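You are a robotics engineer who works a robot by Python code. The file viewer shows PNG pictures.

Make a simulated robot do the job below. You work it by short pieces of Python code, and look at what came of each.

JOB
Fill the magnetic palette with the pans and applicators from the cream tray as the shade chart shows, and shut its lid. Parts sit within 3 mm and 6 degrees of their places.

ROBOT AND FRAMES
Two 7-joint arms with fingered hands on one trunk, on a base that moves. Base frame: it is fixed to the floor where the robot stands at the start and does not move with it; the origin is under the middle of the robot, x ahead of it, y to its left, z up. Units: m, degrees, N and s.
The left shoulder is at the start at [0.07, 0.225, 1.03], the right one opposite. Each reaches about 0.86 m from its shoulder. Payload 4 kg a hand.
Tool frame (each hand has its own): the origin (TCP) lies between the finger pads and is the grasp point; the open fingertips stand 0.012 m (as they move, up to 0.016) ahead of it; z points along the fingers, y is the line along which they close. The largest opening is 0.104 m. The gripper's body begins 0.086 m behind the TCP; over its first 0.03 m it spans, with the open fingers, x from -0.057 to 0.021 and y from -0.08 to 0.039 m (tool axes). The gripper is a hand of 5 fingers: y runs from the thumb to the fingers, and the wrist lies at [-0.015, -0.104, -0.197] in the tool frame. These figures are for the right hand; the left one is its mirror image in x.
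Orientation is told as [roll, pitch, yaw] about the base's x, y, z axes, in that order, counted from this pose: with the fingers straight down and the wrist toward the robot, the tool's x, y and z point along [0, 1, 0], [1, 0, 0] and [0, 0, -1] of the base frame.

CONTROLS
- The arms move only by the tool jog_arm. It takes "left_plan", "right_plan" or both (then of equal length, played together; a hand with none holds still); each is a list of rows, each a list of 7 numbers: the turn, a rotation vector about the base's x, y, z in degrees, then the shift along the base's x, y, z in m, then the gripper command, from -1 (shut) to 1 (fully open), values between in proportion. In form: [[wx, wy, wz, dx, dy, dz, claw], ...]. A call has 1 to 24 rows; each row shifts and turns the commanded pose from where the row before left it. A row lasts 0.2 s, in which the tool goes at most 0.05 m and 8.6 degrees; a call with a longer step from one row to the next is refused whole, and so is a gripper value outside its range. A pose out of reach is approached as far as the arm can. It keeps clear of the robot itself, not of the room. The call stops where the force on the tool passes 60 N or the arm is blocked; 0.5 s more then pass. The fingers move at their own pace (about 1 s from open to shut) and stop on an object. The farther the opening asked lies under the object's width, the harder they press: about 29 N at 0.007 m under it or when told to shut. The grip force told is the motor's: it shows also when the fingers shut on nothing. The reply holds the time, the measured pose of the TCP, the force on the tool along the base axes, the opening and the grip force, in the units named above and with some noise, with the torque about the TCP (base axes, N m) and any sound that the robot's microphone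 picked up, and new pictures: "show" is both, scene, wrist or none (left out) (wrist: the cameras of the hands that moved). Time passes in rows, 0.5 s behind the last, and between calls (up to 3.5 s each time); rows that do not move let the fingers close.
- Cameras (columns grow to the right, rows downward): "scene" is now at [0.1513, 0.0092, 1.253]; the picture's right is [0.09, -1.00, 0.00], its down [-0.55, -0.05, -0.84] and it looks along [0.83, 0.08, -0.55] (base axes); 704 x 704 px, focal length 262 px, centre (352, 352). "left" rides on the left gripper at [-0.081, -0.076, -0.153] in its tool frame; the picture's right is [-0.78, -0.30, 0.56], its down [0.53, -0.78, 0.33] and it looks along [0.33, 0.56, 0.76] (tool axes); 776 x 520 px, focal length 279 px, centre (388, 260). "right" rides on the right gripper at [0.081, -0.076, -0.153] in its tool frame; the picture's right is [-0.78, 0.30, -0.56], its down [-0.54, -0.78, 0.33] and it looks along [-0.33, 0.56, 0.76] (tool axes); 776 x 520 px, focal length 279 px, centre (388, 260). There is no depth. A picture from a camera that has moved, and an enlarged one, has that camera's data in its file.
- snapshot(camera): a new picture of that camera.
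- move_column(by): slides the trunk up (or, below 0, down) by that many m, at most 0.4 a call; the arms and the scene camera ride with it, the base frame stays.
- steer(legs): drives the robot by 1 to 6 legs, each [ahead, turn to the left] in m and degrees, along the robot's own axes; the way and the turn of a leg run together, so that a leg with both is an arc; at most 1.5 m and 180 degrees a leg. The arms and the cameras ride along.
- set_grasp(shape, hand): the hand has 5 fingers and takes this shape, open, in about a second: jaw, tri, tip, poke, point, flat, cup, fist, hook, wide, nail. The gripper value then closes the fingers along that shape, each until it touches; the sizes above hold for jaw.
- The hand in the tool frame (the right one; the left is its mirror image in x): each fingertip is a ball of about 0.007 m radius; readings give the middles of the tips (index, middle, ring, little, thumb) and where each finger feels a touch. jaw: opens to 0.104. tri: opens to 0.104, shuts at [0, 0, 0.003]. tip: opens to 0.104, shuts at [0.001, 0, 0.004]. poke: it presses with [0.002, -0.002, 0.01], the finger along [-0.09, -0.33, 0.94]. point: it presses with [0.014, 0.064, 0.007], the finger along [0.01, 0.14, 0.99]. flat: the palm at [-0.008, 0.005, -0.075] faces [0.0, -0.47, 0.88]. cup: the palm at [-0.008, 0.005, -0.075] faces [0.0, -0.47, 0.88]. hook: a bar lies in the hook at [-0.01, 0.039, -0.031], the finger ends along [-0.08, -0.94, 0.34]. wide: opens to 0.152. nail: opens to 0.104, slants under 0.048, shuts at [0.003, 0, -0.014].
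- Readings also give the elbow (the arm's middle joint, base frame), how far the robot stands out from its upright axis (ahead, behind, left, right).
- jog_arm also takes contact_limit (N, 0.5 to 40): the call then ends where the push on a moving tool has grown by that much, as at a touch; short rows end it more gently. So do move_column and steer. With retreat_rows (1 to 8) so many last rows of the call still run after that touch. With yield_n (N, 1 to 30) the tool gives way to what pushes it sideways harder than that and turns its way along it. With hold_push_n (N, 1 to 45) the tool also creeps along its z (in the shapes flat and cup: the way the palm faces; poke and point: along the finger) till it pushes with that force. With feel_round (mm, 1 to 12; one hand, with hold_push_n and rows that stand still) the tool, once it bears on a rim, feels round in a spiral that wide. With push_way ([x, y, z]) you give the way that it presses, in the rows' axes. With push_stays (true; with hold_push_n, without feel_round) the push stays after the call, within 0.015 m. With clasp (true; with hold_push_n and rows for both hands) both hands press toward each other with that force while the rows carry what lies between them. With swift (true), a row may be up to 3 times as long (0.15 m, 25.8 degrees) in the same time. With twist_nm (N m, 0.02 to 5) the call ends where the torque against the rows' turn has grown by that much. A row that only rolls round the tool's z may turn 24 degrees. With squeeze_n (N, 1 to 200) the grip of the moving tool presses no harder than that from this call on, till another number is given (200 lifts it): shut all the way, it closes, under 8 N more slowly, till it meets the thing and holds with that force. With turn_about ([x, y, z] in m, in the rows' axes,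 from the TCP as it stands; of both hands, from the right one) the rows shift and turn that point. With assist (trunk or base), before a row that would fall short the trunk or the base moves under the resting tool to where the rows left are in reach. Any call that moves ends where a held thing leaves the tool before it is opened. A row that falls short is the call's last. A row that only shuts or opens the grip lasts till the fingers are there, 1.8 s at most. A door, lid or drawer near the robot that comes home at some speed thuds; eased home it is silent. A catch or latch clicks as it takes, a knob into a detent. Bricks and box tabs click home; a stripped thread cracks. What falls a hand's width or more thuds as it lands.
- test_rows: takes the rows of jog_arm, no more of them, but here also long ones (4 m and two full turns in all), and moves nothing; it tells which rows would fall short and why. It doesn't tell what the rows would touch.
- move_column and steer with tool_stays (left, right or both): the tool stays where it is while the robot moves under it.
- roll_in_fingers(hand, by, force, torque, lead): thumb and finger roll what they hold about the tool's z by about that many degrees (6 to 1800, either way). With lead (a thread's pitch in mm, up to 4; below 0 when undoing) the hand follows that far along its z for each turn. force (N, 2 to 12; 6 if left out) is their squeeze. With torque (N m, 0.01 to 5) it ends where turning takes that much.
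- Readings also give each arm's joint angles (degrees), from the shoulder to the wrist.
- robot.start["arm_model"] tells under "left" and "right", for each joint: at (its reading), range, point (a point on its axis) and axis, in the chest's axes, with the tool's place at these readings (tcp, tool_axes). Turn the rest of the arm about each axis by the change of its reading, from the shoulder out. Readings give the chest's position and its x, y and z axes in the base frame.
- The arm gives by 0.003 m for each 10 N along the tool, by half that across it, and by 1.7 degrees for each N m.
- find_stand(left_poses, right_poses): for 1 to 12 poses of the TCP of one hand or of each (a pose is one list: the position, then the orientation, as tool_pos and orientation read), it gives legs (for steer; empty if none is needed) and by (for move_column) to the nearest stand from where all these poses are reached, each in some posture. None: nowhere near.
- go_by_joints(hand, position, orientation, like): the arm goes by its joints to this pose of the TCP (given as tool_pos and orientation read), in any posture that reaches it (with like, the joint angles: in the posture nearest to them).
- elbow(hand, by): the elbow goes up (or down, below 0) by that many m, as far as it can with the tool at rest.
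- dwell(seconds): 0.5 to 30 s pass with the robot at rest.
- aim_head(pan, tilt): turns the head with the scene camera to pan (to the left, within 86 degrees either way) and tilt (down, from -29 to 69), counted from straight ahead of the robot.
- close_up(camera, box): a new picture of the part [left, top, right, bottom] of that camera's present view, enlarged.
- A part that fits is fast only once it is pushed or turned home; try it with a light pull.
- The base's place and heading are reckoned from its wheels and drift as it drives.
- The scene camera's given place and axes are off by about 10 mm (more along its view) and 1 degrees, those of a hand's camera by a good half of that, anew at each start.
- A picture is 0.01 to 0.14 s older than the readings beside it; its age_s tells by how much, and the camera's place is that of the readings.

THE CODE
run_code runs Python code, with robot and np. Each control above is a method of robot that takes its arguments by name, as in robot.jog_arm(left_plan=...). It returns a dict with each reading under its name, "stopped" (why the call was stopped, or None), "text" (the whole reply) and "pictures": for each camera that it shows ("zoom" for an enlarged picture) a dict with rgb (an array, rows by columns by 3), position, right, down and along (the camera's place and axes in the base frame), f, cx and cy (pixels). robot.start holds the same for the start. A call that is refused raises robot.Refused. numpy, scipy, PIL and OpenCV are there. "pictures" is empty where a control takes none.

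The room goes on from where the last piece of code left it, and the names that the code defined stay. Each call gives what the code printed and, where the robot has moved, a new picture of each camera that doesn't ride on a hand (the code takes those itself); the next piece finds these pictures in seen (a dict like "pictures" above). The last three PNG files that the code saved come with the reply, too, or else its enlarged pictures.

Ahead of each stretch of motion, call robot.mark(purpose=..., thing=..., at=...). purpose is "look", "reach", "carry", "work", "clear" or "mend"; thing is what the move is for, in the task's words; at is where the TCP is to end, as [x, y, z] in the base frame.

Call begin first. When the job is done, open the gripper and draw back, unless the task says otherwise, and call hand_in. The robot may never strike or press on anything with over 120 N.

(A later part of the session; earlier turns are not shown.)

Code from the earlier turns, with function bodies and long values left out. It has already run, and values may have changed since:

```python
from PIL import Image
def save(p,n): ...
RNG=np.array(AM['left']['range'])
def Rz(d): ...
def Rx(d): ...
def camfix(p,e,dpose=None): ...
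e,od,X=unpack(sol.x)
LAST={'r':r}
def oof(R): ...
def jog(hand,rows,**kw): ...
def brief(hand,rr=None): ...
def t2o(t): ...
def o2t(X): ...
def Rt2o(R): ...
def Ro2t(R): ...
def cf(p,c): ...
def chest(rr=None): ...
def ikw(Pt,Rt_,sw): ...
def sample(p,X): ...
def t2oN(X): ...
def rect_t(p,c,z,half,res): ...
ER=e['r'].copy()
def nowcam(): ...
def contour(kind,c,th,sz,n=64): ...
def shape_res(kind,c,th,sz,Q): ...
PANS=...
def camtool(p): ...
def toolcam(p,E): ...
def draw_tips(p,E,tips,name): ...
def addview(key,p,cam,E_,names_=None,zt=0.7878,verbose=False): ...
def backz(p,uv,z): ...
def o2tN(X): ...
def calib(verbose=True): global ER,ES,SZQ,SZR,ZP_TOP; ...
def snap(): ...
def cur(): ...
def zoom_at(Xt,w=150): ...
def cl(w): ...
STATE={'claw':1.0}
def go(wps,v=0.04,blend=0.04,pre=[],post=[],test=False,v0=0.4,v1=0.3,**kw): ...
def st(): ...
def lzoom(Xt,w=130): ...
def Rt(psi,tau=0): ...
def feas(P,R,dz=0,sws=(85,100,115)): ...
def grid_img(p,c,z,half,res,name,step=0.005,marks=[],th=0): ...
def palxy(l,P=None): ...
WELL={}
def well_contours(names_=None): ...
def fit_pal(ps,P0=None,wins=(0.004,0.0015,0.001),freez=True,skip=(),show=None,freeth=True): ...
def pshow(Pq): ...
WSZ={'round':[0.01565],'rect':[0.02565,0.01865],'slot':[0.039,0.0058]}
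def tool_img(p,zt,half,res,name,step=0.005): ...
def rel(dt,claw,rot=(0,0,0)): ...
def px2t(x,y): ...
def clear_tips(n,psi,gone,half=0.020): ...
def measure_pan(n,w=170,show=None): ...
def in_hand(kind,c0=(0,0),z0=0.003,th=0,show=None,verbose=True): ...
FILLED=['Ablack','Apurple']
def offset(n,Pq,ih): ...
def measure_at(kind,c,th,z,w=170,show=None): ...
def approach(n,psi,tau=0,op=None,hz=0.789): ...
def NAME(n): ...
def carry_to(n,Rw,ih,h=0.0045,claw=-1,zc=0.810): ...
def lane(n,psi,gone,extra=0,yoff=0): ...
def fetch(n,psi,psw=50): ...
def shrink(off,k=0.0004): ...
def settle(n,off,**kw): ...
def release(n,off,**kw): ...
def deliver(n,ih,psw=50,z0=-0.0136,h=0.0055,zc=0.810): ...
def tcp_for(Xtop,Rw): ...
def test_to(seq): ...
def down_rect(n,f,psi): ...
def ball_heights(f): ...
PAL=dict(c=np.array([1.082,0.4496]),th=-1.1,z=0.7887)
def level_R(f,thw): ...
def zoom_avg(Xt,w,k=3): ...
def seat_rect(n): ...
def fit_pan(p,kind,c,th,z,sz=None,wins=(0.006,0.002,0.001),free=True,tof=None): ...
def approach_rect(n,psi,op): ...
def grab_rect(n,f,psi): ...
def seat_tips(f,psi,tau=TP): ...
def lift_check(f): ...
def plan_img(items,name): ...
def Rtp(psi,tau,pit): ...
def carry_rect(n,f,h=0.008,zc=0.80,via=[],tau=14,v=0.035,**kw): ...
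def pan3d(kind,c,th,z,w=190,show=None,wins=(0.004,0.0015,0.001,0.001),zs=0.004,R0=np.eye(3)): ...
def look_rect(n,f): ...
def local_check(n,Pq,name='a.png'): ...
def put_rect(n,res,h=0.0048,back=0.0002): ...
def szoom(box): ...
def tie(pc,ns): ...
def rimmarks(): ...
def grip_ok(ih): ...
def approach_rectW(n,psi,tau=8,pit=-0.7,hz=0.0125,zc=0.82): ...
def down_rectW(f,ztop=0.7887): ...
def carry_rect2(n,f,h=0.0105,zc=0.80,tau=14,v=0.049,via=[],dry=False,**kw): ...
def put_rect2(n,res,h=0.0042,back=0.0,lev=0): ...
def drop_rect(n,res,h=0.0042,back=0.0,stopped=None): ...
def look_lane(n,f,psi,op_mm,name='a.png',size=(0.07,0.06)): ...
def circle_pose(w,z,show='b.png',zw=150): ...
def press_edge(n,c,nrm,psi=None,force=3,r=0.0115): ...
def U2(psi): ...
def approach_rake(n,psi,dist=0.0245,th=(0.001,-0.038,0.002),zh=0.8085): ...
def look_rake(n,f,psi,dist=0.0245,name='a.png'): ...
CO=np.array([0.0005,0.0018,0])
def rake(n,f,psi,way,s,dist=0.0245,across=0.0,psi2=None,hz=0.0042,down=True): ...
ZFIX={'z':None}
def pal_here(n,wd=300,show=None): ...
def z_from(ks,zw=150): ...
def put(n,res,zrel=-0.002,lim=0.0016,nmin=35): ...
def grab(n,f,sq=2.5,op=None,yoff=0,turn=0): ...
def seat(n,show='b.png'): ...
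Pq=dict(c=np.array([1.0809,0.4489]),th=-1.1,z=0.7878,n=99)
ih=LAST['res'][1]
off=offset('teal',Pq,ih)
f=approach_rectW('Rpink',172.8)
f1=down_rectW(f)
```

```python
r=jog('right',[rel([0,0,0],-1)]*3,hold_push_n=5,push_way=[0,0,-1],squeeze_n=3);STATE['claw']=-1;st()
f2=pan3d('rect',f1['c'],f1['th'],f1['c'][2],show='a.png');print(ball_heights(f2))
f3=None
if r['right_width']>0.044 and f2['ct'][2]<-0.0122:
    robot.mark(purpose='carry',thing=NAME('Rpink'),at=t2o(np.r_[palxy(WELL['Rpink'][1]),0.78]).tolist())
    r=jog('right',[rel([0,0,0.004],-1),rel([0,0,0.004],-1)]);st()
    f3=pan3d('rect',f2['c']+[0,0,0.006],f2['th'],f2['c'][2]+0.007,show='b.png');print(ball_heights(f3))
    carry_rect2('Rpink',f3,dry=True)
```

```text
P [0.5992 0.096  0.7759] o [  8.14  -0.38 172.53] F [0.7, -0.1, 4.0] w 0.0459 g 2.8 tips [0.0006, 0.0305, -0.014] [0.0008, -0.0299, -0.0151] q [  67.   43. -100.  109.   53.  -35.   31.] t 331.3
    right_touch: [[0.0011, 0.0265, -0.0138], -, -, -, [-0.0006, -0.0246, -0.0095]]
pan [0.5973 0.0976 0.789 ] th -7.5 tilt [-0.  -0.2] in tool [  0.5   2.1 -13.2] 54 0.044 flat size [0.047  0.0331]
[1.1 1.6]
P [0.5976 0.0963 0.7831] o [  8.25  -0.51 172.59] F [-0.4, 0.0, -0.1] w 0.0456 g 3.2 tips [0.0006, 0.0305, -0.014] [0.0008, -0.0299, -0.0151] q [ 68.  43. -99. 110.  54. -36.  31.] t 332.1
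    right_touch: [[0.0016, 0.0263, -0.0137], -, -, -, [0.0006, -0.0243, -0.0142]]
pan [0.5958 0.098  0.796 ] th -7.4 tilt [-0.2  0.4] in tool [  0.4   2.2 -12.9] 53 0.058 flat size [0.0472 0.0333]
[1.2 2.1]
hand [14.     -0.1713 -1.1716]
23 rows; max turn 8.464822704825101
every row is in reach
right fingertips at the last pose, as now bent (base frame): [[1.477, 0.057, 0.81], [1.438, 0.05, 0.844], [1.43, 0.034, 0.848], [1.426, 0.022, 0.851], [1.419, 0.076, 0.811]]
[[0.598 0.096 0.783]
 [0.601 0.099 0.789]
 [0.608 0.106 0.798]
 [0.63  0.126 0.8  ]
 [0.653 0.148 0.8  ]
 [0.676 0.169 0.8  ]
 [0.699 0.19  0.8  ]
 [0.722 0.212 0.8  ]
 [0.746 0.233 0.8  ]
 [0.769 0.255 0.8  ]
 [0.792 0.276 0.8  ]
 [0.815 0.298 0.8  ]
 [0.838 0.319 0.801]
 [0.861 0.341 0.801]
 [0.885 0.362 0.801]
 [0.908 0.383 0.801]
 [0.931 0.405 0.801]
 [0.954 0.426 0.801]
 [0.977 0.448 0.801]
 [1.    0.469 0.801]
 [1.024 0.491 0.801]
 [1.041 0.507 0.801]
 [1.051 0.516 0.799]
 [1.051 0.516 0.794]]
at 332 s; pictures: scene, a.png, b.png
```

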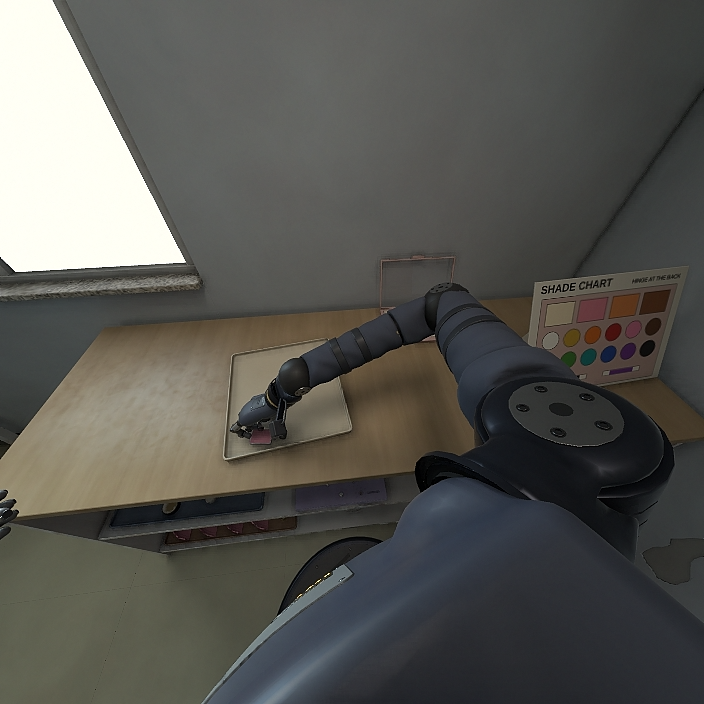

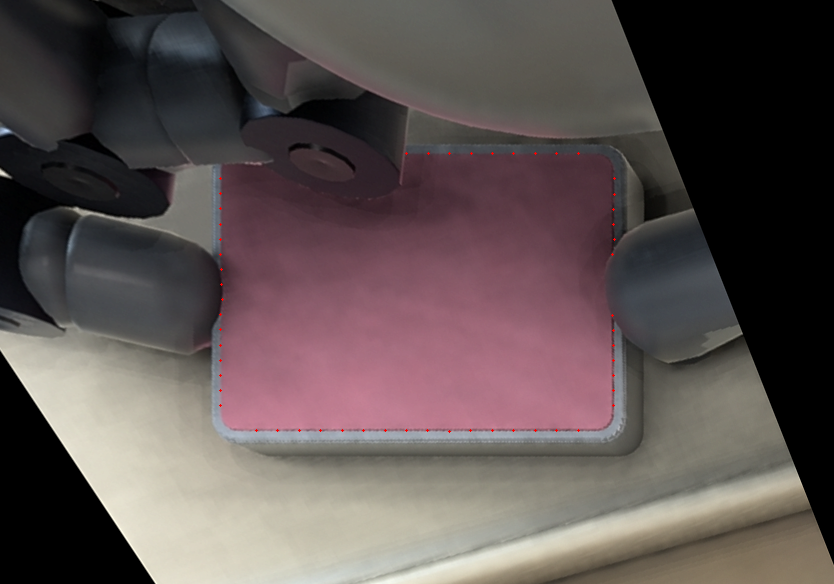

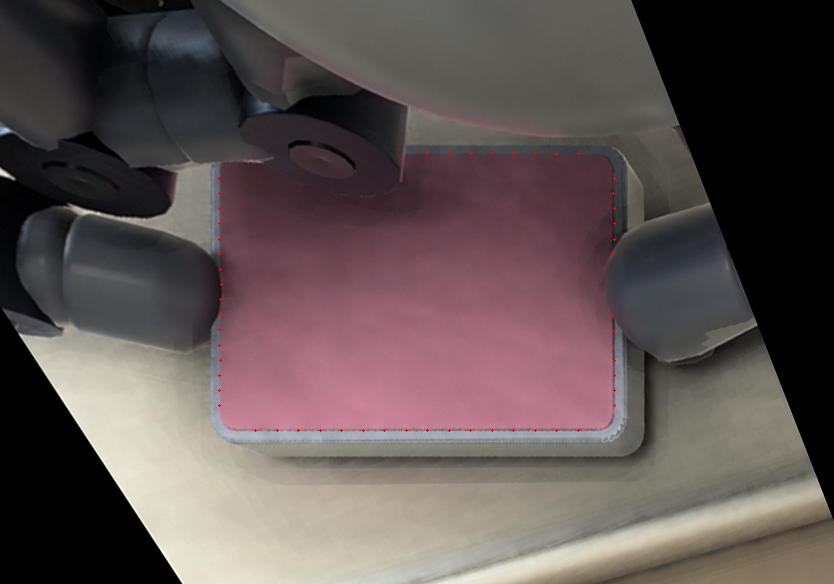

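```python
def z_cream():
    g=pan3d('rect',palxy(WELL['Rcream'][1]),PAL['th'],0.7925,w=220,wins=(0.004,0.0015,0.001,0.001));LAST['cream']=g
    return None if g is None or g['n']<20 or abs(g['c'][2]-0.7925)>0.005 else float(g['c'][2]-0.0036)
ZFIX['z']=z_cream
try:
    res=carry_rect2('Rpink',f3,h=0.0115,squeeze_n=3)
    local_check('Rpink',res[3],'a.png')
    im=np.array(Image.open('a.png')).astype(float);Image.fromarray(np.clip(im*1.7,0,255).astype(np.uint8)).save('a.png')
except Exception as ex:
    print('measure failed',repr(ex));save(zoom_at([*palxy(WELL['Rpink'][1]),0.789],260),'a.png')
```

```text
hand [14.     -0.1713 -1.1716]
23 rows; max turn 8.464822704825101
P [1.052  0.5186 0.7958] o [14.24 -0.13 -0.97] F [0.4, -0.4, -0.3] w 0.0456 g 3.0 tips [0.0006, 0.0305, -0.014] [0.0008, -0.0299, -0.0151] q [ 60.  48. -66.  38.  37. -81. 124.] t 337.1
    right_touch: [[0.0009, 0.0257, -0.0144], -, -, -, [0.0007, -0.0243, -0.0136]]
pan [1.0541 0.5163 0.8085] th 179.1 tilt [ 6.  -0.1] in tool [  0.9   2.1 -12.9] 52 0.057 flat size [0.0472 0.0333]
pan [0.993  0.5151 0.7928] th -1.2 tilt [0.6 0.5] in tool [ -5.1 -59.    1.6] 48 0.024 flat size [0.0473 0.0333]
measure failed ValueError('need at least one array to concatenate')
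at 337 s; pictures: scene, b.png, a.png
```

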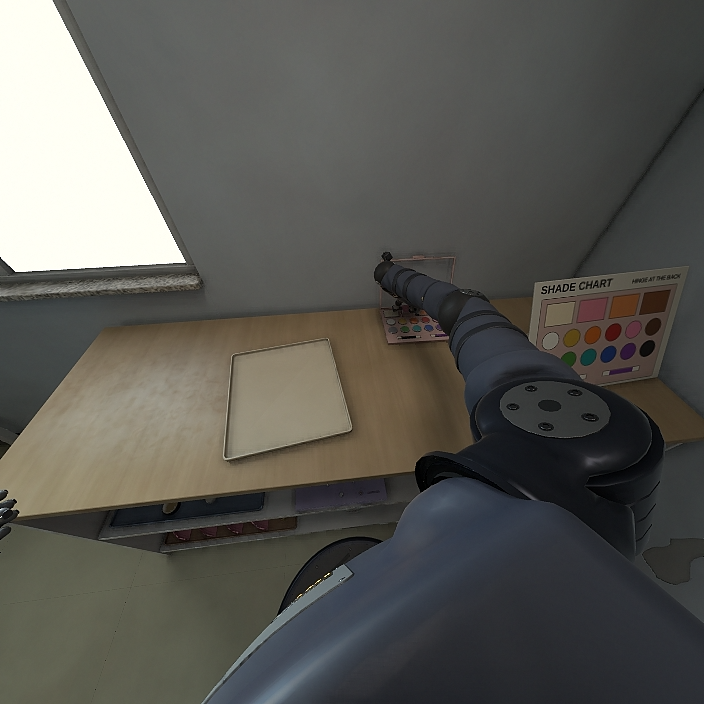

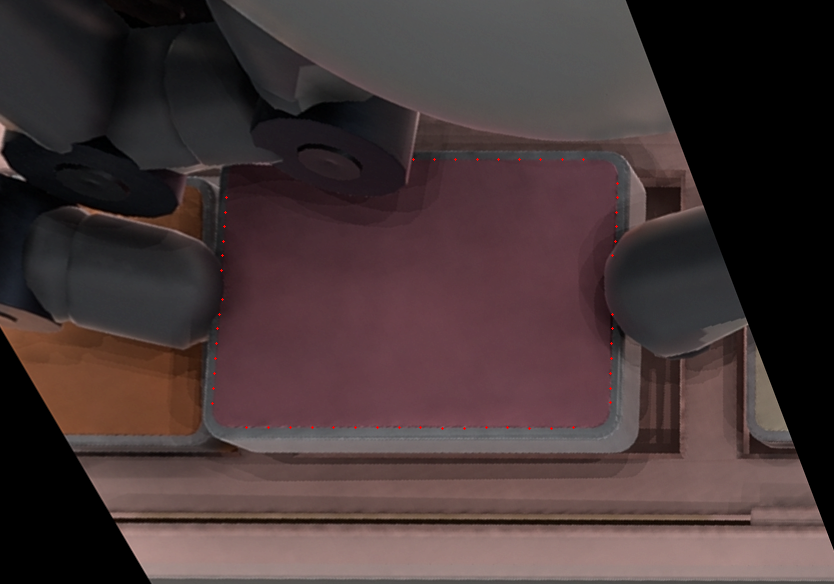

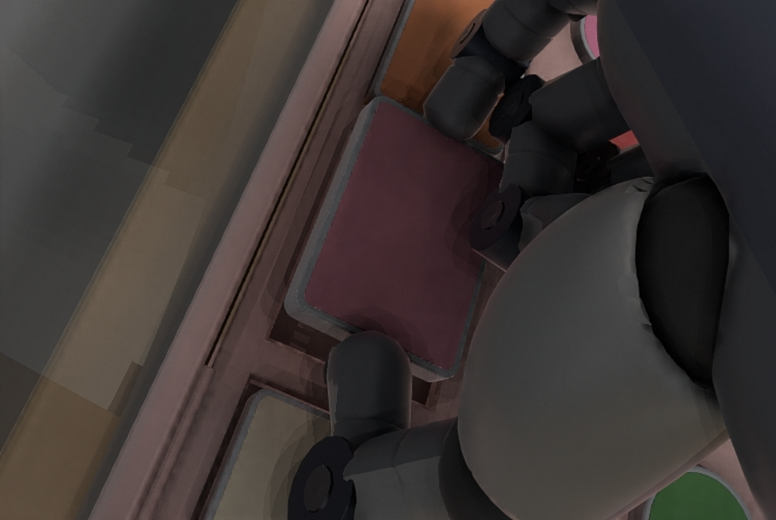

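```python
DEL=np.array([0.0,0.0])
def pal_here(n,**kw):
    z_=z_cream();g=LAST['cream'];th=PAL['th']
    Pq=dict(c=g['c'][:2]-Rz(th)[:2,:2]@(WELL['Rcream'][1]+DEL),th=th,z=z_,n=99)
    print('PAL',Pq['c'],z_);return Pq,zoom_avg([*palxy(WELL[n][1]),0.789],200)
def local_check(n,Pq,name='a.png'):
    w=palxy(WELL[n][1]+[-0.025,0],Pq);Z=zoom_avg([*w,0.789],300);pc=camfix(Z,ER);pc['rgb']=np.clip(pc['rgb']*2.0,0,255).astype(np.uint8)
    cs=[np.c_[palxy(c[1],Pq),np.zeros(len(c[1]))] for c in well_contours([k for k in WELL if WELL[k][0]=='rect'])]
    grid_img(pc,w,Pq['z'],(0.065,0.032),0.0001,name,step=0,marks=cs,th=Pq['th'])
res=look_rect('Rpink',f3);local_check('Rpink',res[3],'a.png');print(WSZ)
```

```text
pan [1.054  0.5163 0.8085] th 179.1 tilt [ 6.1 -0. ] in tool [  0.9   2.1 -12.9] 52 0.065 flat size [0.0472 0.0333]
pan [0.993  0.5151 0.7928] th -1.2 tilt [0.6 0.3] in tool [ -5.1 -59.    1.6] 48 0.029 flat size [0.0472 0.0333]
PAL [1.0817 0.4494] 0.7891758186618353
offset mm [ 1.07  3.11 11.67] dth 0.19 balls [1.1 2. ]
{'round': [0.01565], 'rect': [0.02565, 0.01865], 'slot': [0.039, 0.0058]}
at 337 s; pictures: b.png, a.png
```

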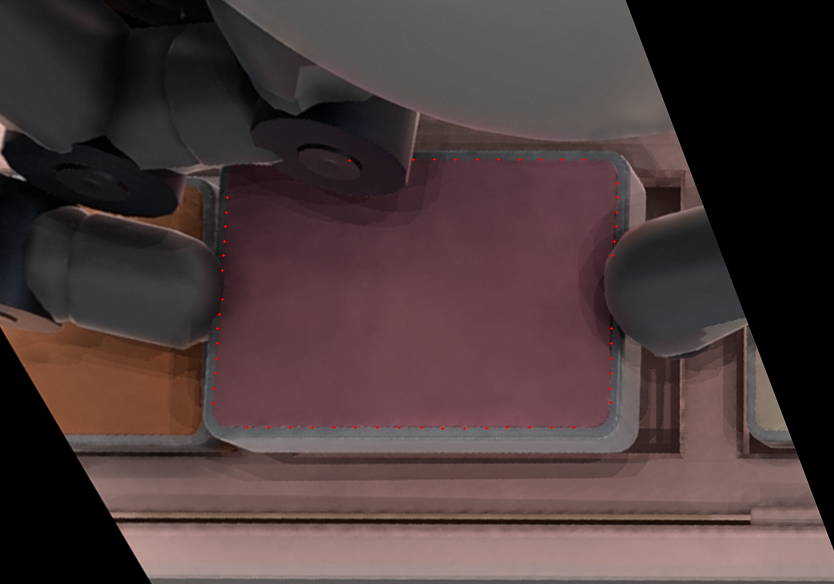

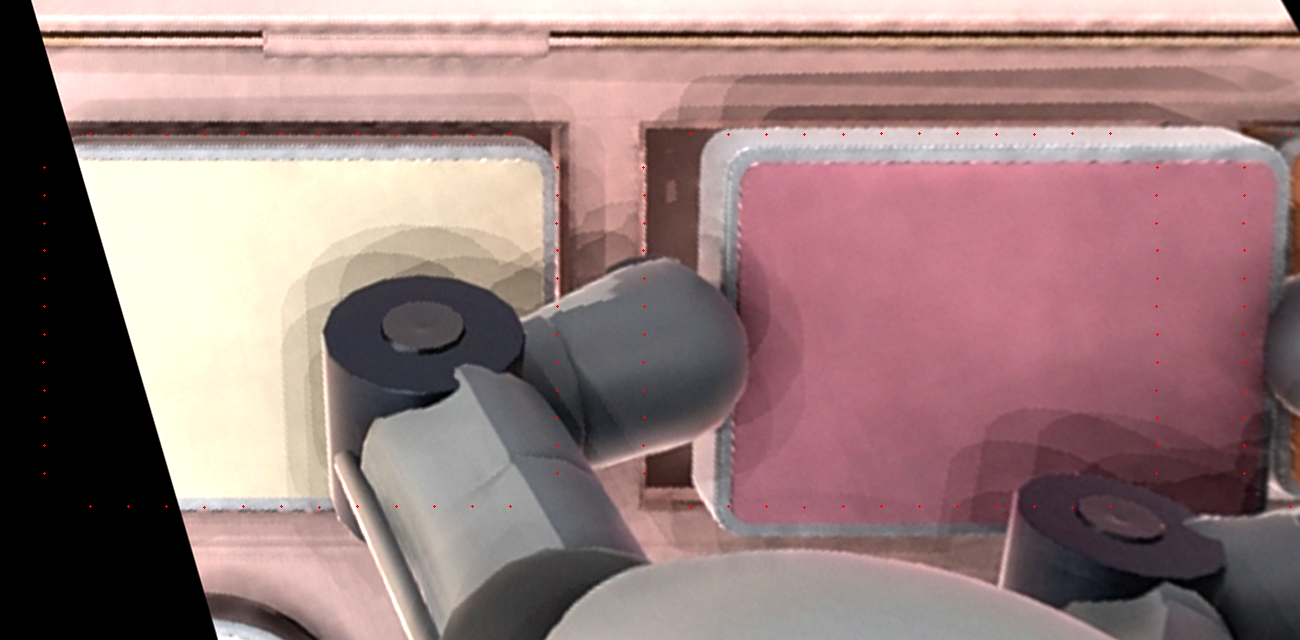

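```python
DEL=np.array([-0.0002,-0.0005])
res=look_rect('Rpink',res[2])
ok,res=put_rect2('Rpink',res,h=0.0058,back=0.0002,lev=0);print(ok,FILLED)
```

```text
pan [1.0541 0.5162 0.8084] th 179.1 tilt [ 6.  -0.1] in tool [  0.8   2.1 -12.9] 52 0.059 flat size [0.0472 0.0332]
pan [0.993  0.5151 0.7927] th -1.2 tilt [0.4 0.4] in tool [ -5.1 -59.    1.7] 48 0.026 flat size [0.0472 0.0333]
PAL [1.0819 0.4499] 0.7891207877509526
offset mm [ 0.9   2.56 11.64] dth 0.20 balls [1.2 2.2]
P [1.0492 0.5162 0.7903] o [14.29 -0.28 -0.9 ] F [0.4, 0.4, -0.7] w 0.0456 g 3.9 tips [0.0006, 0.0305, -0.014] [0.0008, -0.0299, -0.0151] q [ 60.  48. -66.  38.  37. -80. 125.] t 337.9
    right_touch: [[0.0013, 0.026, -0.0143], -, -, -, [0.0015, -0.0237, -0.0141]]
pan [1.0513 0.5138 0.8029] th 179.2 tilt [ 6.1 -0.4] in tool [  0.8   2.1 -12.8] 51 0.049 flat size [0.0472 0.0332]
pan [0.9917 0.5143 0.7923] th -1.2 tilt [ 0.3 -0.1] in tool [ -2.2 -57.5  -2.9] 46 0.039 flat size [0.0471 0.0332]
PAL [1.0807 0.4491] 0.7886762384032996
offset mm [-0.61  0.86  6.56] dth 0.28 balls [1.2 2.3]
P [1.0521 0.515  0.7898] o [14.26 -0.27 -0.88] F [-0.3, 0.8, 0.5] w 0.0508 g 0.0 tips [-0.0006, 0.0321, -0.0119] [0.0001, -0.0328, -0.0127] q [ 59.  48. -66.  39.  37. -80. 125.] t 339.6
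pan [0.9938 0.5144 0.7931] th -1.2 tilt [0.6 0.3] in tool [ -0.6 -58.3  -3.8] 45 0.024 flat size [0.0473 0.0333]
PAL [1.0828 0.4492] 0.7895096519391426
pan [1.0541 0.513  0.7927] th -0.8 tilt [ 0.1 -0.1] in tool [-1.2  2.1 -3.3] 58 0.052 flat size [0.0469 0.033 ]
SEAT Rpink [ 0.1  -0.71  2.48] dth 0.28
True ['Ablack', 'Apurple', 'orange', 'black', 'white', 'brown', 'blue', 'Rorange', 'Rbrown', 'purple', 'Rcream', 'pink', 'yellow', 'red', 'gray', 'green', 'teal', 'Rpink']
at 340 s; pictures: scene, b.png, a.png
```

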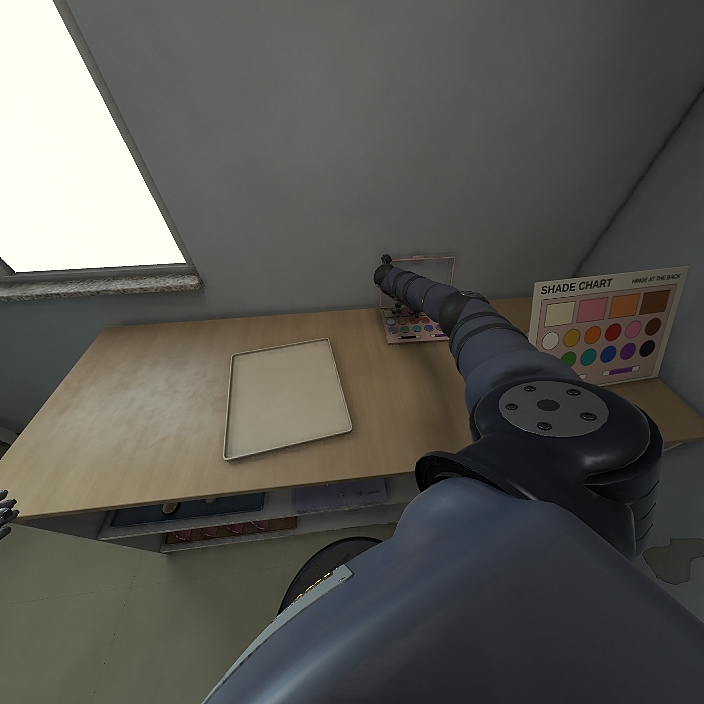

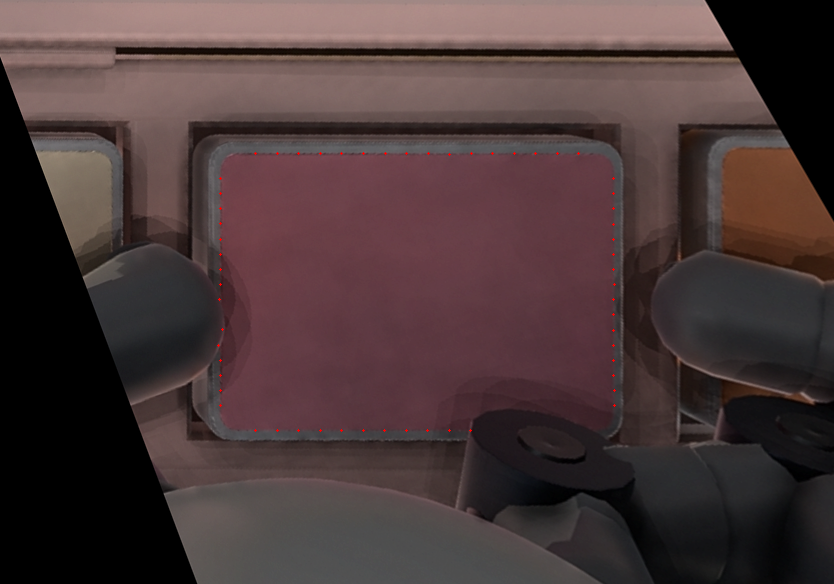

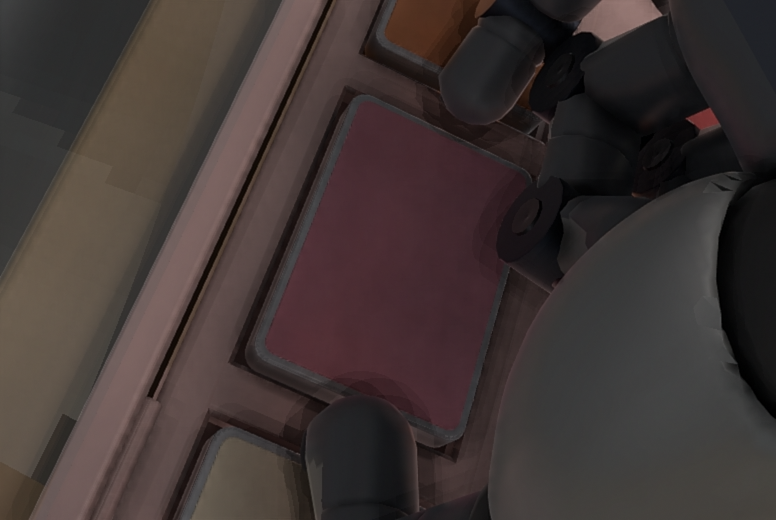

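```python
Zc_=szoom([520,255,700,400]);save(Zc_,'a.png')
pl=robot.snapshot(camera='left')['pictures']['left']
def lzoom_avg(X,w,k=5,gain=1.5):
    Zs=[lzoom(X,w) for i in range(k)];Z=dict(Zs[0]);Z['rgb']=np.clip(np.mean([z_['rgb'] for z_ in Zs],0)*gain,0,255).astype(np.uint8);return camfix(Z,e['l'])
ZLa=lzoom_avg([1.05,0.56,0.88],180);save(ZLa,'b.png')
p_=snap();q_=dict(p_);q_['rgb']=np.clip(p_['rgb']*1.6,0,255).astype(np.uint8);save(q_,'c.png')
```

```text
at 340 s; pictures: a.png, b.png, c.png
```

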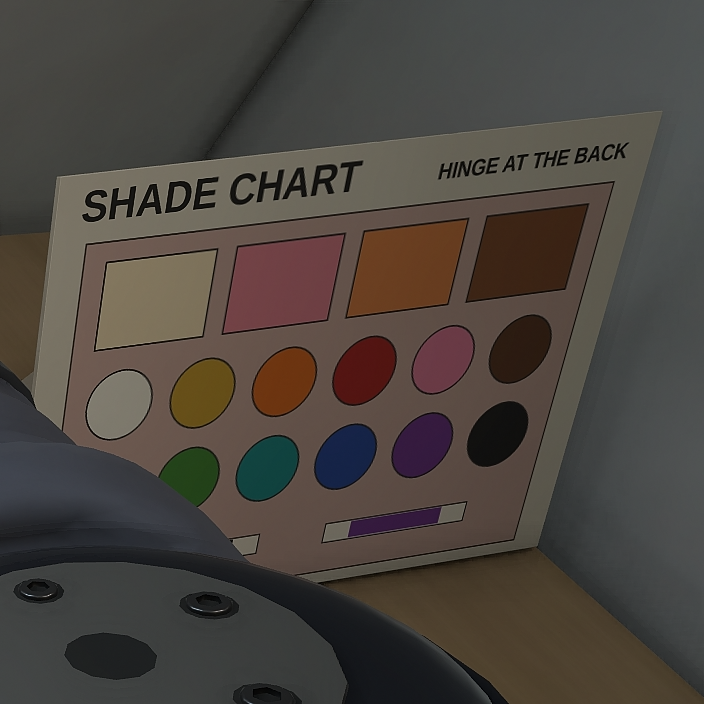

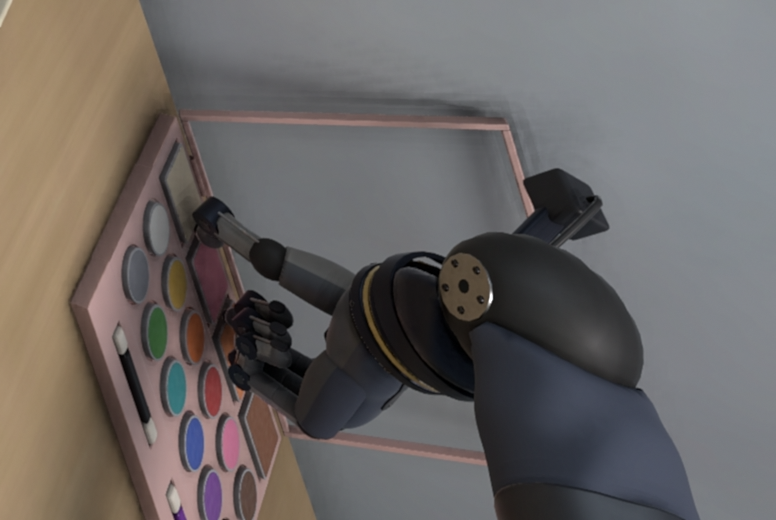

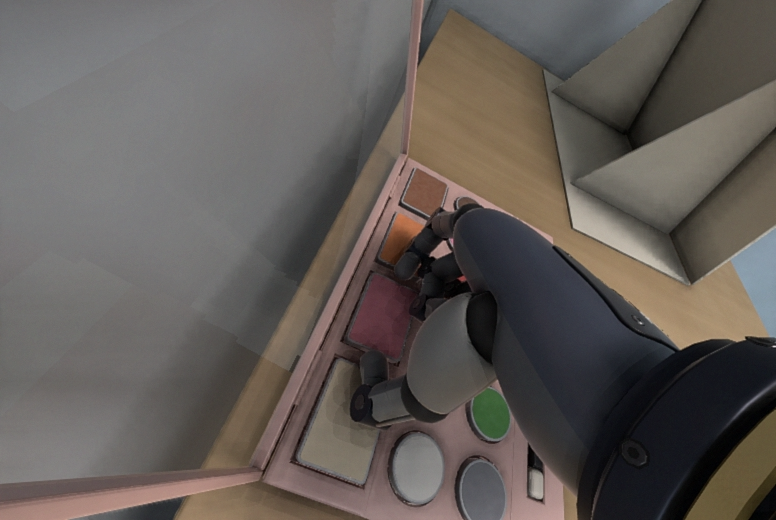

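```python
def rzoom(box,k=4,gain=1.7):
    Zs=[robot.close_up(camera='right',box=box)['pictures']['zoom'] for i in range(k)];Z=dict(Zs[-1]);Z['rgb']=np.clip(np.mean([z_['rgb'] for z_ in Zs],0)*gain,0,255).astype(np.uint8);return camfix(Z,ER)
ZA=rzoom([150,386,350,520]);save(ZA,'a.png')
ZB=rzoom([290,0,560,181]);save(ZB,'b.png')
ZCc=rzoom([0,386,200,520]);save(ZCc,'c.png')
print(o2t(ZA['position']))
```

```text
[0.983  0.5522 0.9554]
at 340 s; pictures: a.png, b.png, c.png
```

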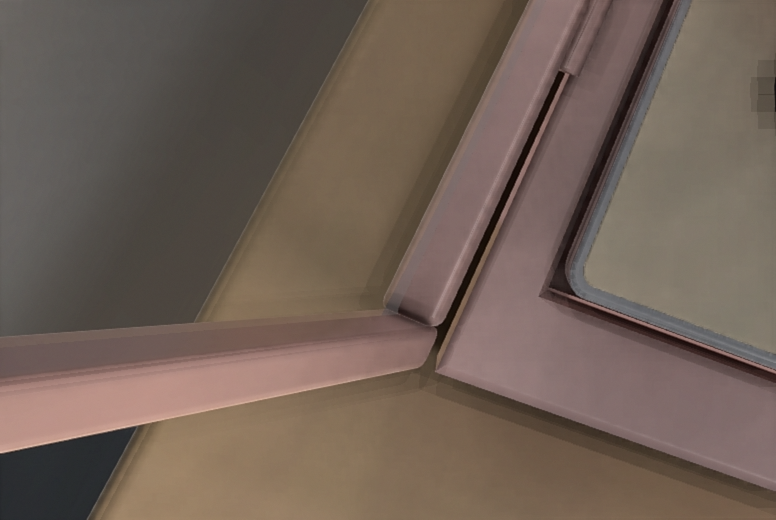

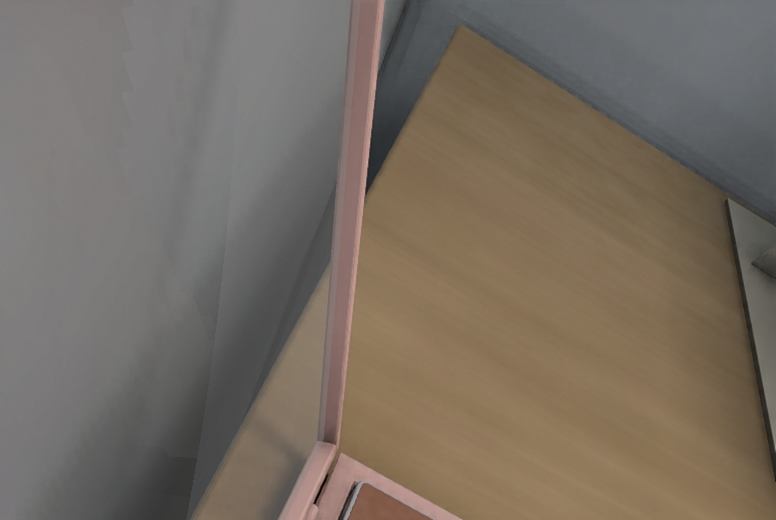

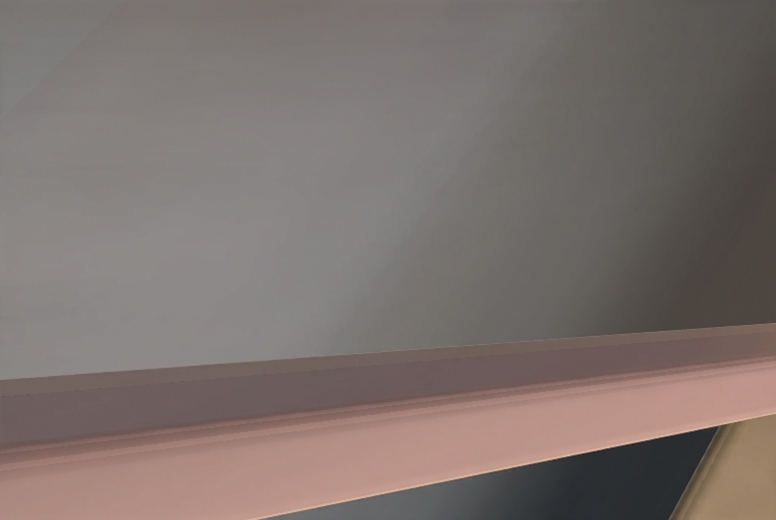

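```python
def rayT(p,u,v):
    o=o2t(p['position']);d=o2t(np.array(p['position'])+np.array(p['along'])+(u-p['cx'])/p['f']*np.array(p['right'])+(v-p['cy'])/p['f']*np.array(p['down']))-o;return o,d
def hit(p,u,v,ax,val):
    o,d=rayT(p,u,v);return o+d*(val-o[ax])/d[ax]
print('table back edge',[hit(ZA,u,v,2,0.778).round(4) for u,v in [(366,0),(195,320),(88,520)]],[hit(ZB,u,v,2,0.778).round(4) for u,v in [(459,25),(367,192),(190,520)]])
print('corner line',[hit(ZB,u,v,0,1.77).round(4) for u,v in [(410,0),(395,38),(381,75)]])
print('palette corners',hit(ZA,437,372,2,0.7897),hit(ZB,342,455,2,0.7897))
for nm,pts,a_ in [('outer-left inner-face edge',[(ZA,425,364),(ZA,0,452),(ZCc,265,519)],0.958),('inner edge',[(ZA,430,327),(ZA,0,385),(ZCc,0,470)],0.963),('pane edge',[(ZA,390,310),(ZA,0,337),(ZCc,0,380)],0.963)]:
    print(nm,[hit(p,u,v,0,a_).round(4) for p,u,v in pts])
ZS_=szoom([360,240,480,360]);ZS_['rgb']=np.clip(ZS_['rgb']*1.5,0,255).astype(np.uint8);save(ZS_,'a.png')
Z1=robot.close_up(camera='left',box=[200,0,400,134])['pictures']['zoom'];Z1['rgb']=np.clip(Z1['rgb']*2.0,0,255).astype(np.uint8);ZLw=camfix(Z1,e['l']);save(ZLw,'b.png')
```

```text
table back edge [array([0.9907, 0.5704, 0.778 ]), array([0.9545, 0.57  , 0.778 ]), array([0.9364, 0.5698, 0.778 ])] [array([1.6769, 0.572 , 0.778 ]), array([1.4061, 0.5718, 0.778 ]), array([1.1624, 0.5707, 0.778 ])]
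corner line [array([1.77  , 0.6147, 0.7511]), array([1.77  , 0.6147, 0.7272]), array([1.77  , 0.6143, 0.7026])]
palette corners [0.9584 0.5422 0.7897] [1.2086 0.5368 0.7897]
outer-left inner-face edge [array([0.958 , 0.5436, 0.7849]), array([0.958 , 0.569 , 0.8534]), array([0.958 , 0.5764, 0.8736])]
inner edge [array([0.963 , 0.5454, 0.7982]), array([0.963 , 0.5693, 0.8633]), array([0.963 , 0.5792, 0.8916])]
pane edge [array([0.963 , 0.5501, 0.7957]), array([0.963 , 0.5727, 0.8535]), array([0.963 , 0.5845, 0.8844])]
at 340 s; pictures: a.png, b.png
```

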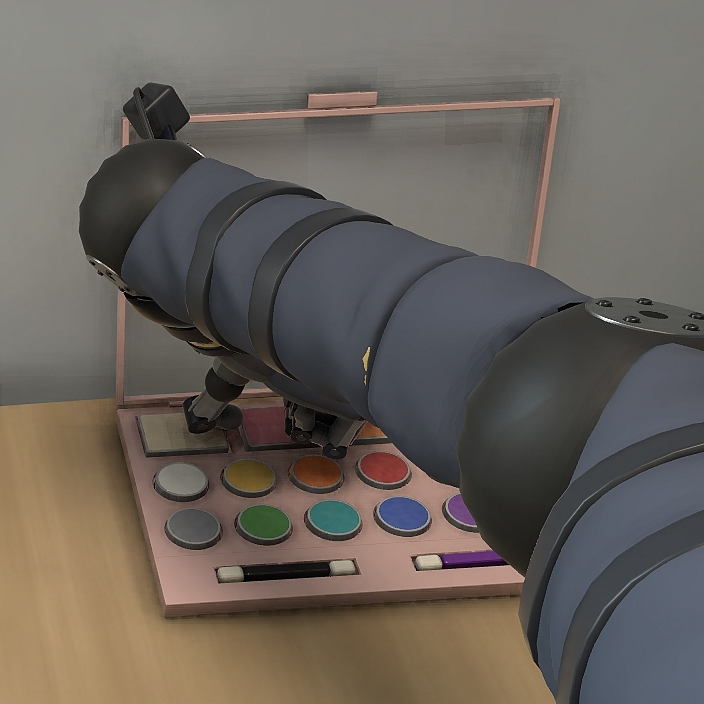

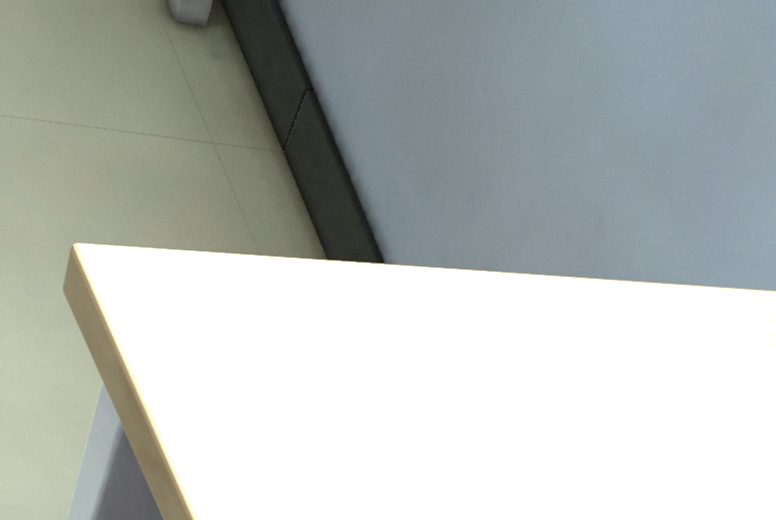

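```python
o1,d1=rayT(ZB,395,38)
for uv_ in [(312,0),(258,80),(207,158)]:
    o2,d2=rayT(Zc_,*uv_);t_=np.linalg.solve(np.c_[d1[:2],-d2[:2]],(o2-o1)[:2]);print('room corner',(o1+d1*t_[0])[:2].round(4))
print('skirting foot',[hit(ZLw,u,v,2,0).round(3) for u,v in [(329,258),(283,150),(222,0)]],'table corner',hit(ZLw,76,243,2,0.778).round(3))
# lid corners and tab from the scene camera, on the plane of the lid's inner face
PC=np.r_[PAL['c'],0];RP=Rz(PAL['th']);HY,HZ=0.0905,0.791
def lid2t(x,r,t,phi):
    ph=np.radians(phi);return PC+RP@np.array([x,HY-r*np.cos(ph)+t*np.sin(ph),HZ+r*np.sin(ph)+t*np.cos(ph)])
def t2lid(X,phi):
    ph=np.radians(phi);L=(np.asarray(X)-PC)@RP-[0,HY,HZ];return np.stack([L[...,0],-L[...,1]*np.cos(ph)+L[...,2]*np.sin(ph),L[...,1]*np.sin(ph)+L[...,2]*np.cos(ph)],-1)
def onlid(p,u,v,phi,t=0):
    o,d=rayT(p,u,v);a_=t2lid(o,phi);b_=t2lid(o+d,phi)-a_;return (a_+b_*(t-a_[2])/b_[2])
for nm,uv_ in dict(TL=(122,118),TR=(560,99),BL=(117,405),tabTL=(308,93),tabTR=(377,92),tabBL=(308,108),barlow=(343,116)).items(): print(nm,(onlid(ZS_,*uv_,110)*1000).round(1))
Z=szoom([400,244,436,280]);Z['rgb']=np.clip(Z['rgb']*1.5,0,255).astype(np.uint8);save(Z,'a.png')
print(RNG)
```

```text
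room corner [1.7183 0.6106]
room corner [1.72   0.6108]
room corner [1.7239 0.6111]
skirting foot [array([-0.567,  0.595,  0.   ]), array([-0.693,  0.593,  0.   ]), array([-0.863,  0.593,  0.   ])] table corner [ 0.007 -0.014  0.778]
TL [-126.2  166.9    0. ]
TR [126.  165.7   0. ]
BL [-126.6   -0.7    0. ]
tabTL [-20.8 175.5   0. ]
tabTR [ 18.9 174.3   0. ]
tabBL [-20.2 167.5   0. ]
barlow [  0.4 162.2   0. ]
[[ -66.  170.]
 [ -23.  147.]
 [-147.  147.]
 [   2.  144.]
 [-164.  164.]
 [-115.  115.]
 [-172.  172.]]
at 340 s; pictures: a.png
```

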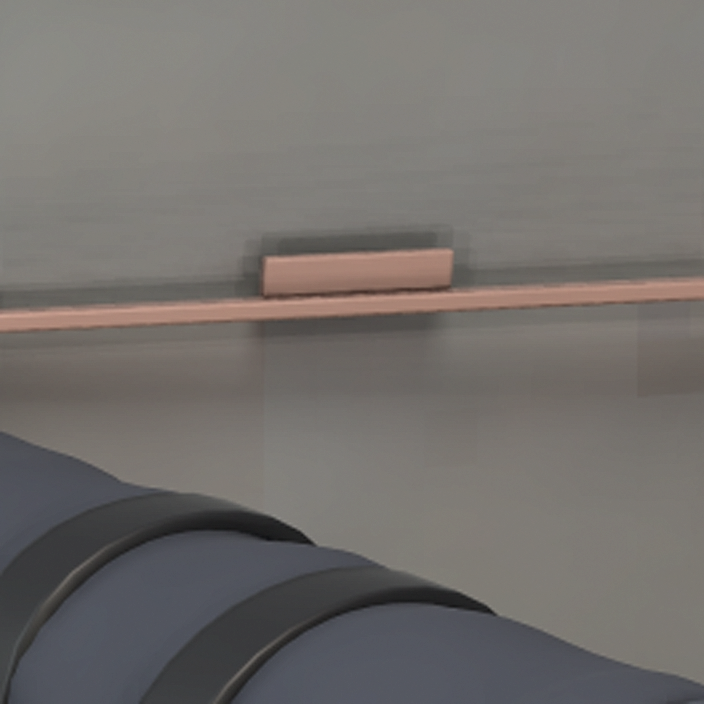

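```python
LL=0.1665;WALLB=0.610
def handcaps(w=0.062):
    k=np.clip((w-0.049)/0.013,0,1);zb=-0.0143+0.010*k;an=np.radians(85-38*k);yb=w/2+0.0072
    ib=np.array([0.001,yb,zb]);idp=ib+0.019*np.array([0,np.sin(an),-np.cos(an)]);ipp=np.array([0.003,idp[1]+0.004,idp[2]-0.024]);imc=np.array([0.006,0.03,-0.085])
    tb=np.array([0.0005,-yb-0.0007,zb]);tip=tb+0.023*np.array([0,-np.sin(an),-np.cos(an)]);tmc=np.array([0,-0.046,-0.055])
    C={'index':[(ib,idp,0.0072)],'idx2':[(idp,ipp,0.0085),(ipp,imc,0.010)],'thumb':[(tb,tb+(tip-tb)*0.7,0.0075)],'th2':[(tip,tmc,0.010),(np.array([-0.003,-0.045,-0.07]),np.array([-0.01,-0.05,-0.12]),0.02)],
       'mid':[(np.array([-0.012,0.008,-0.035]),np.array([-0.012,0.032,-0.04]),0.0085),(np.array([-0.012,0.032,-0.04]),np.array([-0.011,0.03,-0.085]),0.01),(np.array([-0.012,0.008,-0.035]),np.array([-0.01,-0.004,-0.046]),0.0085)],
       'ring':[(np.array([-0.028,0.003,-0.045]),np.array([-0.028,0.028,-0.05]),0.009),(np.array([-0.044,0.002,-0.052]),np.array([-0.044,0.022,-0.056]),0.009),(np.array([-0.046,0.022,-0.056]),np.array([-0.046,0.02,-0.1]),0.012)],
       'palm':[(np.array([-0.017,-0.01,-0.125]),np.array([-0.015,-0.104,-0.197]),0.046)],'cam':[(np.array([0.081,-0.076,-0.153]),np.array([0.09,-0.09,-0.17]),0.028)]}
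    return {k_:(np.vstack([a_+np.outer(np.linspace(0,1,9),b_-a_) for a_,b_,r_ in v])+CO,np.repeat([r_ for a_,b_,r_ in v],9)) for k_,v in C.items()},ib+CO,tb+CO
def boxd(L,lo,hi):
    q=np.maximum(np.array(lo)-L,L-np.array(hi));return np.linalg.norm(np.maximum(q,0),axis=1)+np.minimum(q.max(1),0)
def lidd(X,phi):
    L=t2lid(X,phi);d=[boxd(L,[-0.1255,0,0.0055],[0.1255,LL,0.007]),boxd(L,[-0.1255,LL-0.005,0],[0.1255,LL,0.007]),boxd(L,[0.1205,0,0],[0.1255,LL,0.007]),boxd(L,[-0.02,LL,0],[0.02,0.1755,0.007])]
    return np.min(d,0)
CHB=np.array([1.254,0.143,0.778]);CHT=np.array([1.244,0.29,1.044])
def chartd(X):
    return np.min([np.linalg.norm(X-(CHB+(CHT-CHB)*s_+[a_,a_*0.068,0]),axis=1) for s_ in np.linspace(0,1,20) for a_ in (0,0.04,0.08,0.12,0.16)],0)
def clear(P,R,phi,w=0.062):
    C,ib,tb=handcaps(w);out={};env=dict(wall=9,table=9,pal=9,chart=9)
    for k,(X,r_) in C.items():
        Xw=P+X@R.T;out[k]=round(float((lidd(Xw,phi)-r_).min()*1000),1);L=(Xw-PC)@RP
        env['wall']=min(env['wall'],(WALLB-Xw[:,1]-r_-0.0015).min());env['table']=min(env['table'],(Xw[:,2]-r_-0.778).min())
        env['pal']=min(env['pal'],(np.minimum(boxd(L,[-0.1255,-0.0765,0.7],[0.1255,0.09,0.7897]),boxd(L,[-0.116,-0.064,0.7],[0.116,0.083,0.793]))-r_).min());env['chart']=min(env['chart'],(chartd(Xw)-r_).min())
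    return out,{k:round(v*1000) for k,v in env.items()}
def Rgf(g,f):
    f=f/np.linalg.norm(f);g=g-f*(g@f);g/=np.linalg.norm(g);return np.c_[np.cross(g,f),g,f]
def Rhook(gam,dl,eps):
    gam,dl=np.radians([gam,dl]);l=np.array([-np.cos(gam),eps,-np.sin(gam)]);l/=np.linalg.norm(l);m=np.cos(dl)*np.array([0,1,0])+np.sin(dl)*np.array([np.sin(gam),0,-np.cos(gam)]);m-=l*(m@l);m/=np.linalg.norm(m)
    return RP@Rgf(m-l,m+l)
def Rcage(psi,theta): return RP@Rx(theta)@Rt(psi)
def by_index(x,r,t,phi,R,w=0.062): return lid2t(x,r,t,phi)-R@handcaps(w)[1]
def by_thumb(X,R,w=0.062): return X-R@handcaps(w)[2]
Rh=Rhook(52,35,-0.10);print(oof(Rh))
KEY=[('pre',110,by_index(0.146,0.117,-0.006,110,Rh),Rh),('in',110,by_index(0.142,0.115,0.0165,110,Rh),Rh),('hook',110,by_index(0.119,0.113,0.0165,110,Rh),Rh),
 ('a',102,by_index(0.119,0.132,0.0145,102,Rcage(50,30)),Rcage(50,30)),('b',95,by_index(0.112,0.153,0.0145,95,Rcage(64,27)),Rcage(64,27)),('c',87,by_index(0.085,0.156,0.0145,87,Rcage(75,25)),Rcage(75,25)),
 ('d',75,by_index(0.064,0.156,0.0145,75,Rcage(80,28)),Rcage(80,28)),('e',62,by_index(0.058,0.156,0.0145,62,Rcage(80,38)),Rcage(80,38))]
for nm,phi,P_,R_ in KEY:
    tb=P_+R_@handcaps()[2];L=t2lid(tb,phi)
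    print(nm,phi,P_.round(3),*clear(P_,R_,phi),'thumb x,R',(np.array([L[0],np.hypot(L[1],L[2])])*1000).round(),feas(P_,R_,sws=(100,)))
P,R=cur();print(test_to([(P+[0,0,0.02],R)]+[(k[2],k[3]) for k in KEY]))
```

```text
[ 28.3271 -14.985   40.8515]
pre 110 [1.202 0.548 0.888] {'index': 14.2, 'idx2': 25.1, 'thumb': 44.2, 'th2': 62.4, 'mid': 41.3, 'ring': 59.9, 'palm': 85.2, 'cam': 124.3} {'wall': 26, 'table': 97, 'pal': 82, 'chart': 72} thumb x,R [91. 93.] (np.float64(0.57), [([9, 71, -8, 62, 27, -37, 90], 60)])
in 110 [1.198 0.568 0.879] {'index': 11.8, 'idx2': 20.7, 'thumb': 21.7, 'th2': 39.9, 'mid': 19.9, 'ring': 37.9, 'palm': 62.4, 'cam': 101.7} {'wall': 6, 'table': 88, 'pal': 74, 'chart': 92} thumb x,R [87. 82.] (np.float64(0.59), [([23, 70, -22, 54, 28, -34, 89], 52)])
hook 110 [1.175 0.568 0.877] {'index': 0.6, 'idx2': -1.2, 'thumb': 21.7, 'th2': 39.9, 'mid': 9.3, 'ring': 28.0, 'palm': 61.9, 'cam': 101.0} {'wall': 6, 'table': 86, 'pal': 72, 'chart': 107} thumb x,R [64. 80.] (np.float64(0.582), [([23, 69, -24, 57, 24, -37, 93], 55)])
a 102 [1.178 0.555 0.898] {'index': -0.3, 'idx2': -5.5, 'thumb': 27.6, 'th2': 45.2, 'mid': 9.1, 'ring': 27.9, 'palm': 58.8, 'cam': 91.7} {'wall': 18, 'table': 102, 'pal': 87, 'chart': 109} thumb x,R [70. 97.] (np.float64(0.561), [([16, 71, -17, 65, 15, -44, 92], 63)])
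b 95 [1.179 0.535 0.922] {'index': 0.3, 'idx2': 3.5, 'thumb': 42.5, 'th2': 61.1, 'mid': 7.7, 'ring': 23.4, 'palm': 65.5, 'cam': 111.2} {'wall': 29, 'table': 125, 'pal': 110, 'chart': 76} thumb x,R [ 79. 124.] (np.float64(0.542), [([-2, 73, 3, 72, 24, -39, 73], 64)])
c 87 [1.159 0.511 0.927] {'index': 0.3, 'idx2': 7.9, 'thumb': 52.7, 'th2': 67.9, 'mid': 10.5, 'ring': 22.5, 'palm': 67.5, 'cam': 122.5} {'wall': 49, 'table': 131, 'pal': 116, 'chart': 66} thumb x,R [ 66. 139.] (np.float64(0.518), [([-17, 73, 18, 79, 30, -37, 59], 49)])
d 75 [1.141 0.48  0.923] {'index': 0.3, 'idx2': 10.2, 'thumb': 56.2, 'th2': 68.0, 'mid': 12.5, 'ring': 23.2, 'palm': 68.0, 'cam': 127.2} {'wall': 82, 'table': 124, 'pal': 109, 'chart': 63} thumb x,R [ 51. 151.] (np.float64(0.483), [([-32, 69, 30, 90, 22, -36, 62], 34)])
e 62 [1.135 0.45  0.908] {'index': 0.3, 'idx2': 10.8, 'thumb': 55.7, 'th2': 67.8, 'mid': 13.0, 'ring': 23.7, 'palm': 68.4, 'cam': 127.7} {'wall': 119, 'table': 103, 'pal': 88, 'chart': 67} thumb x,R [ 45. 155.] (np.float64(0.455), [([-38, 61, 31, 97, -6, -32, 85], 28)])
every row is in reach
at 340 s; pictures: scene
```

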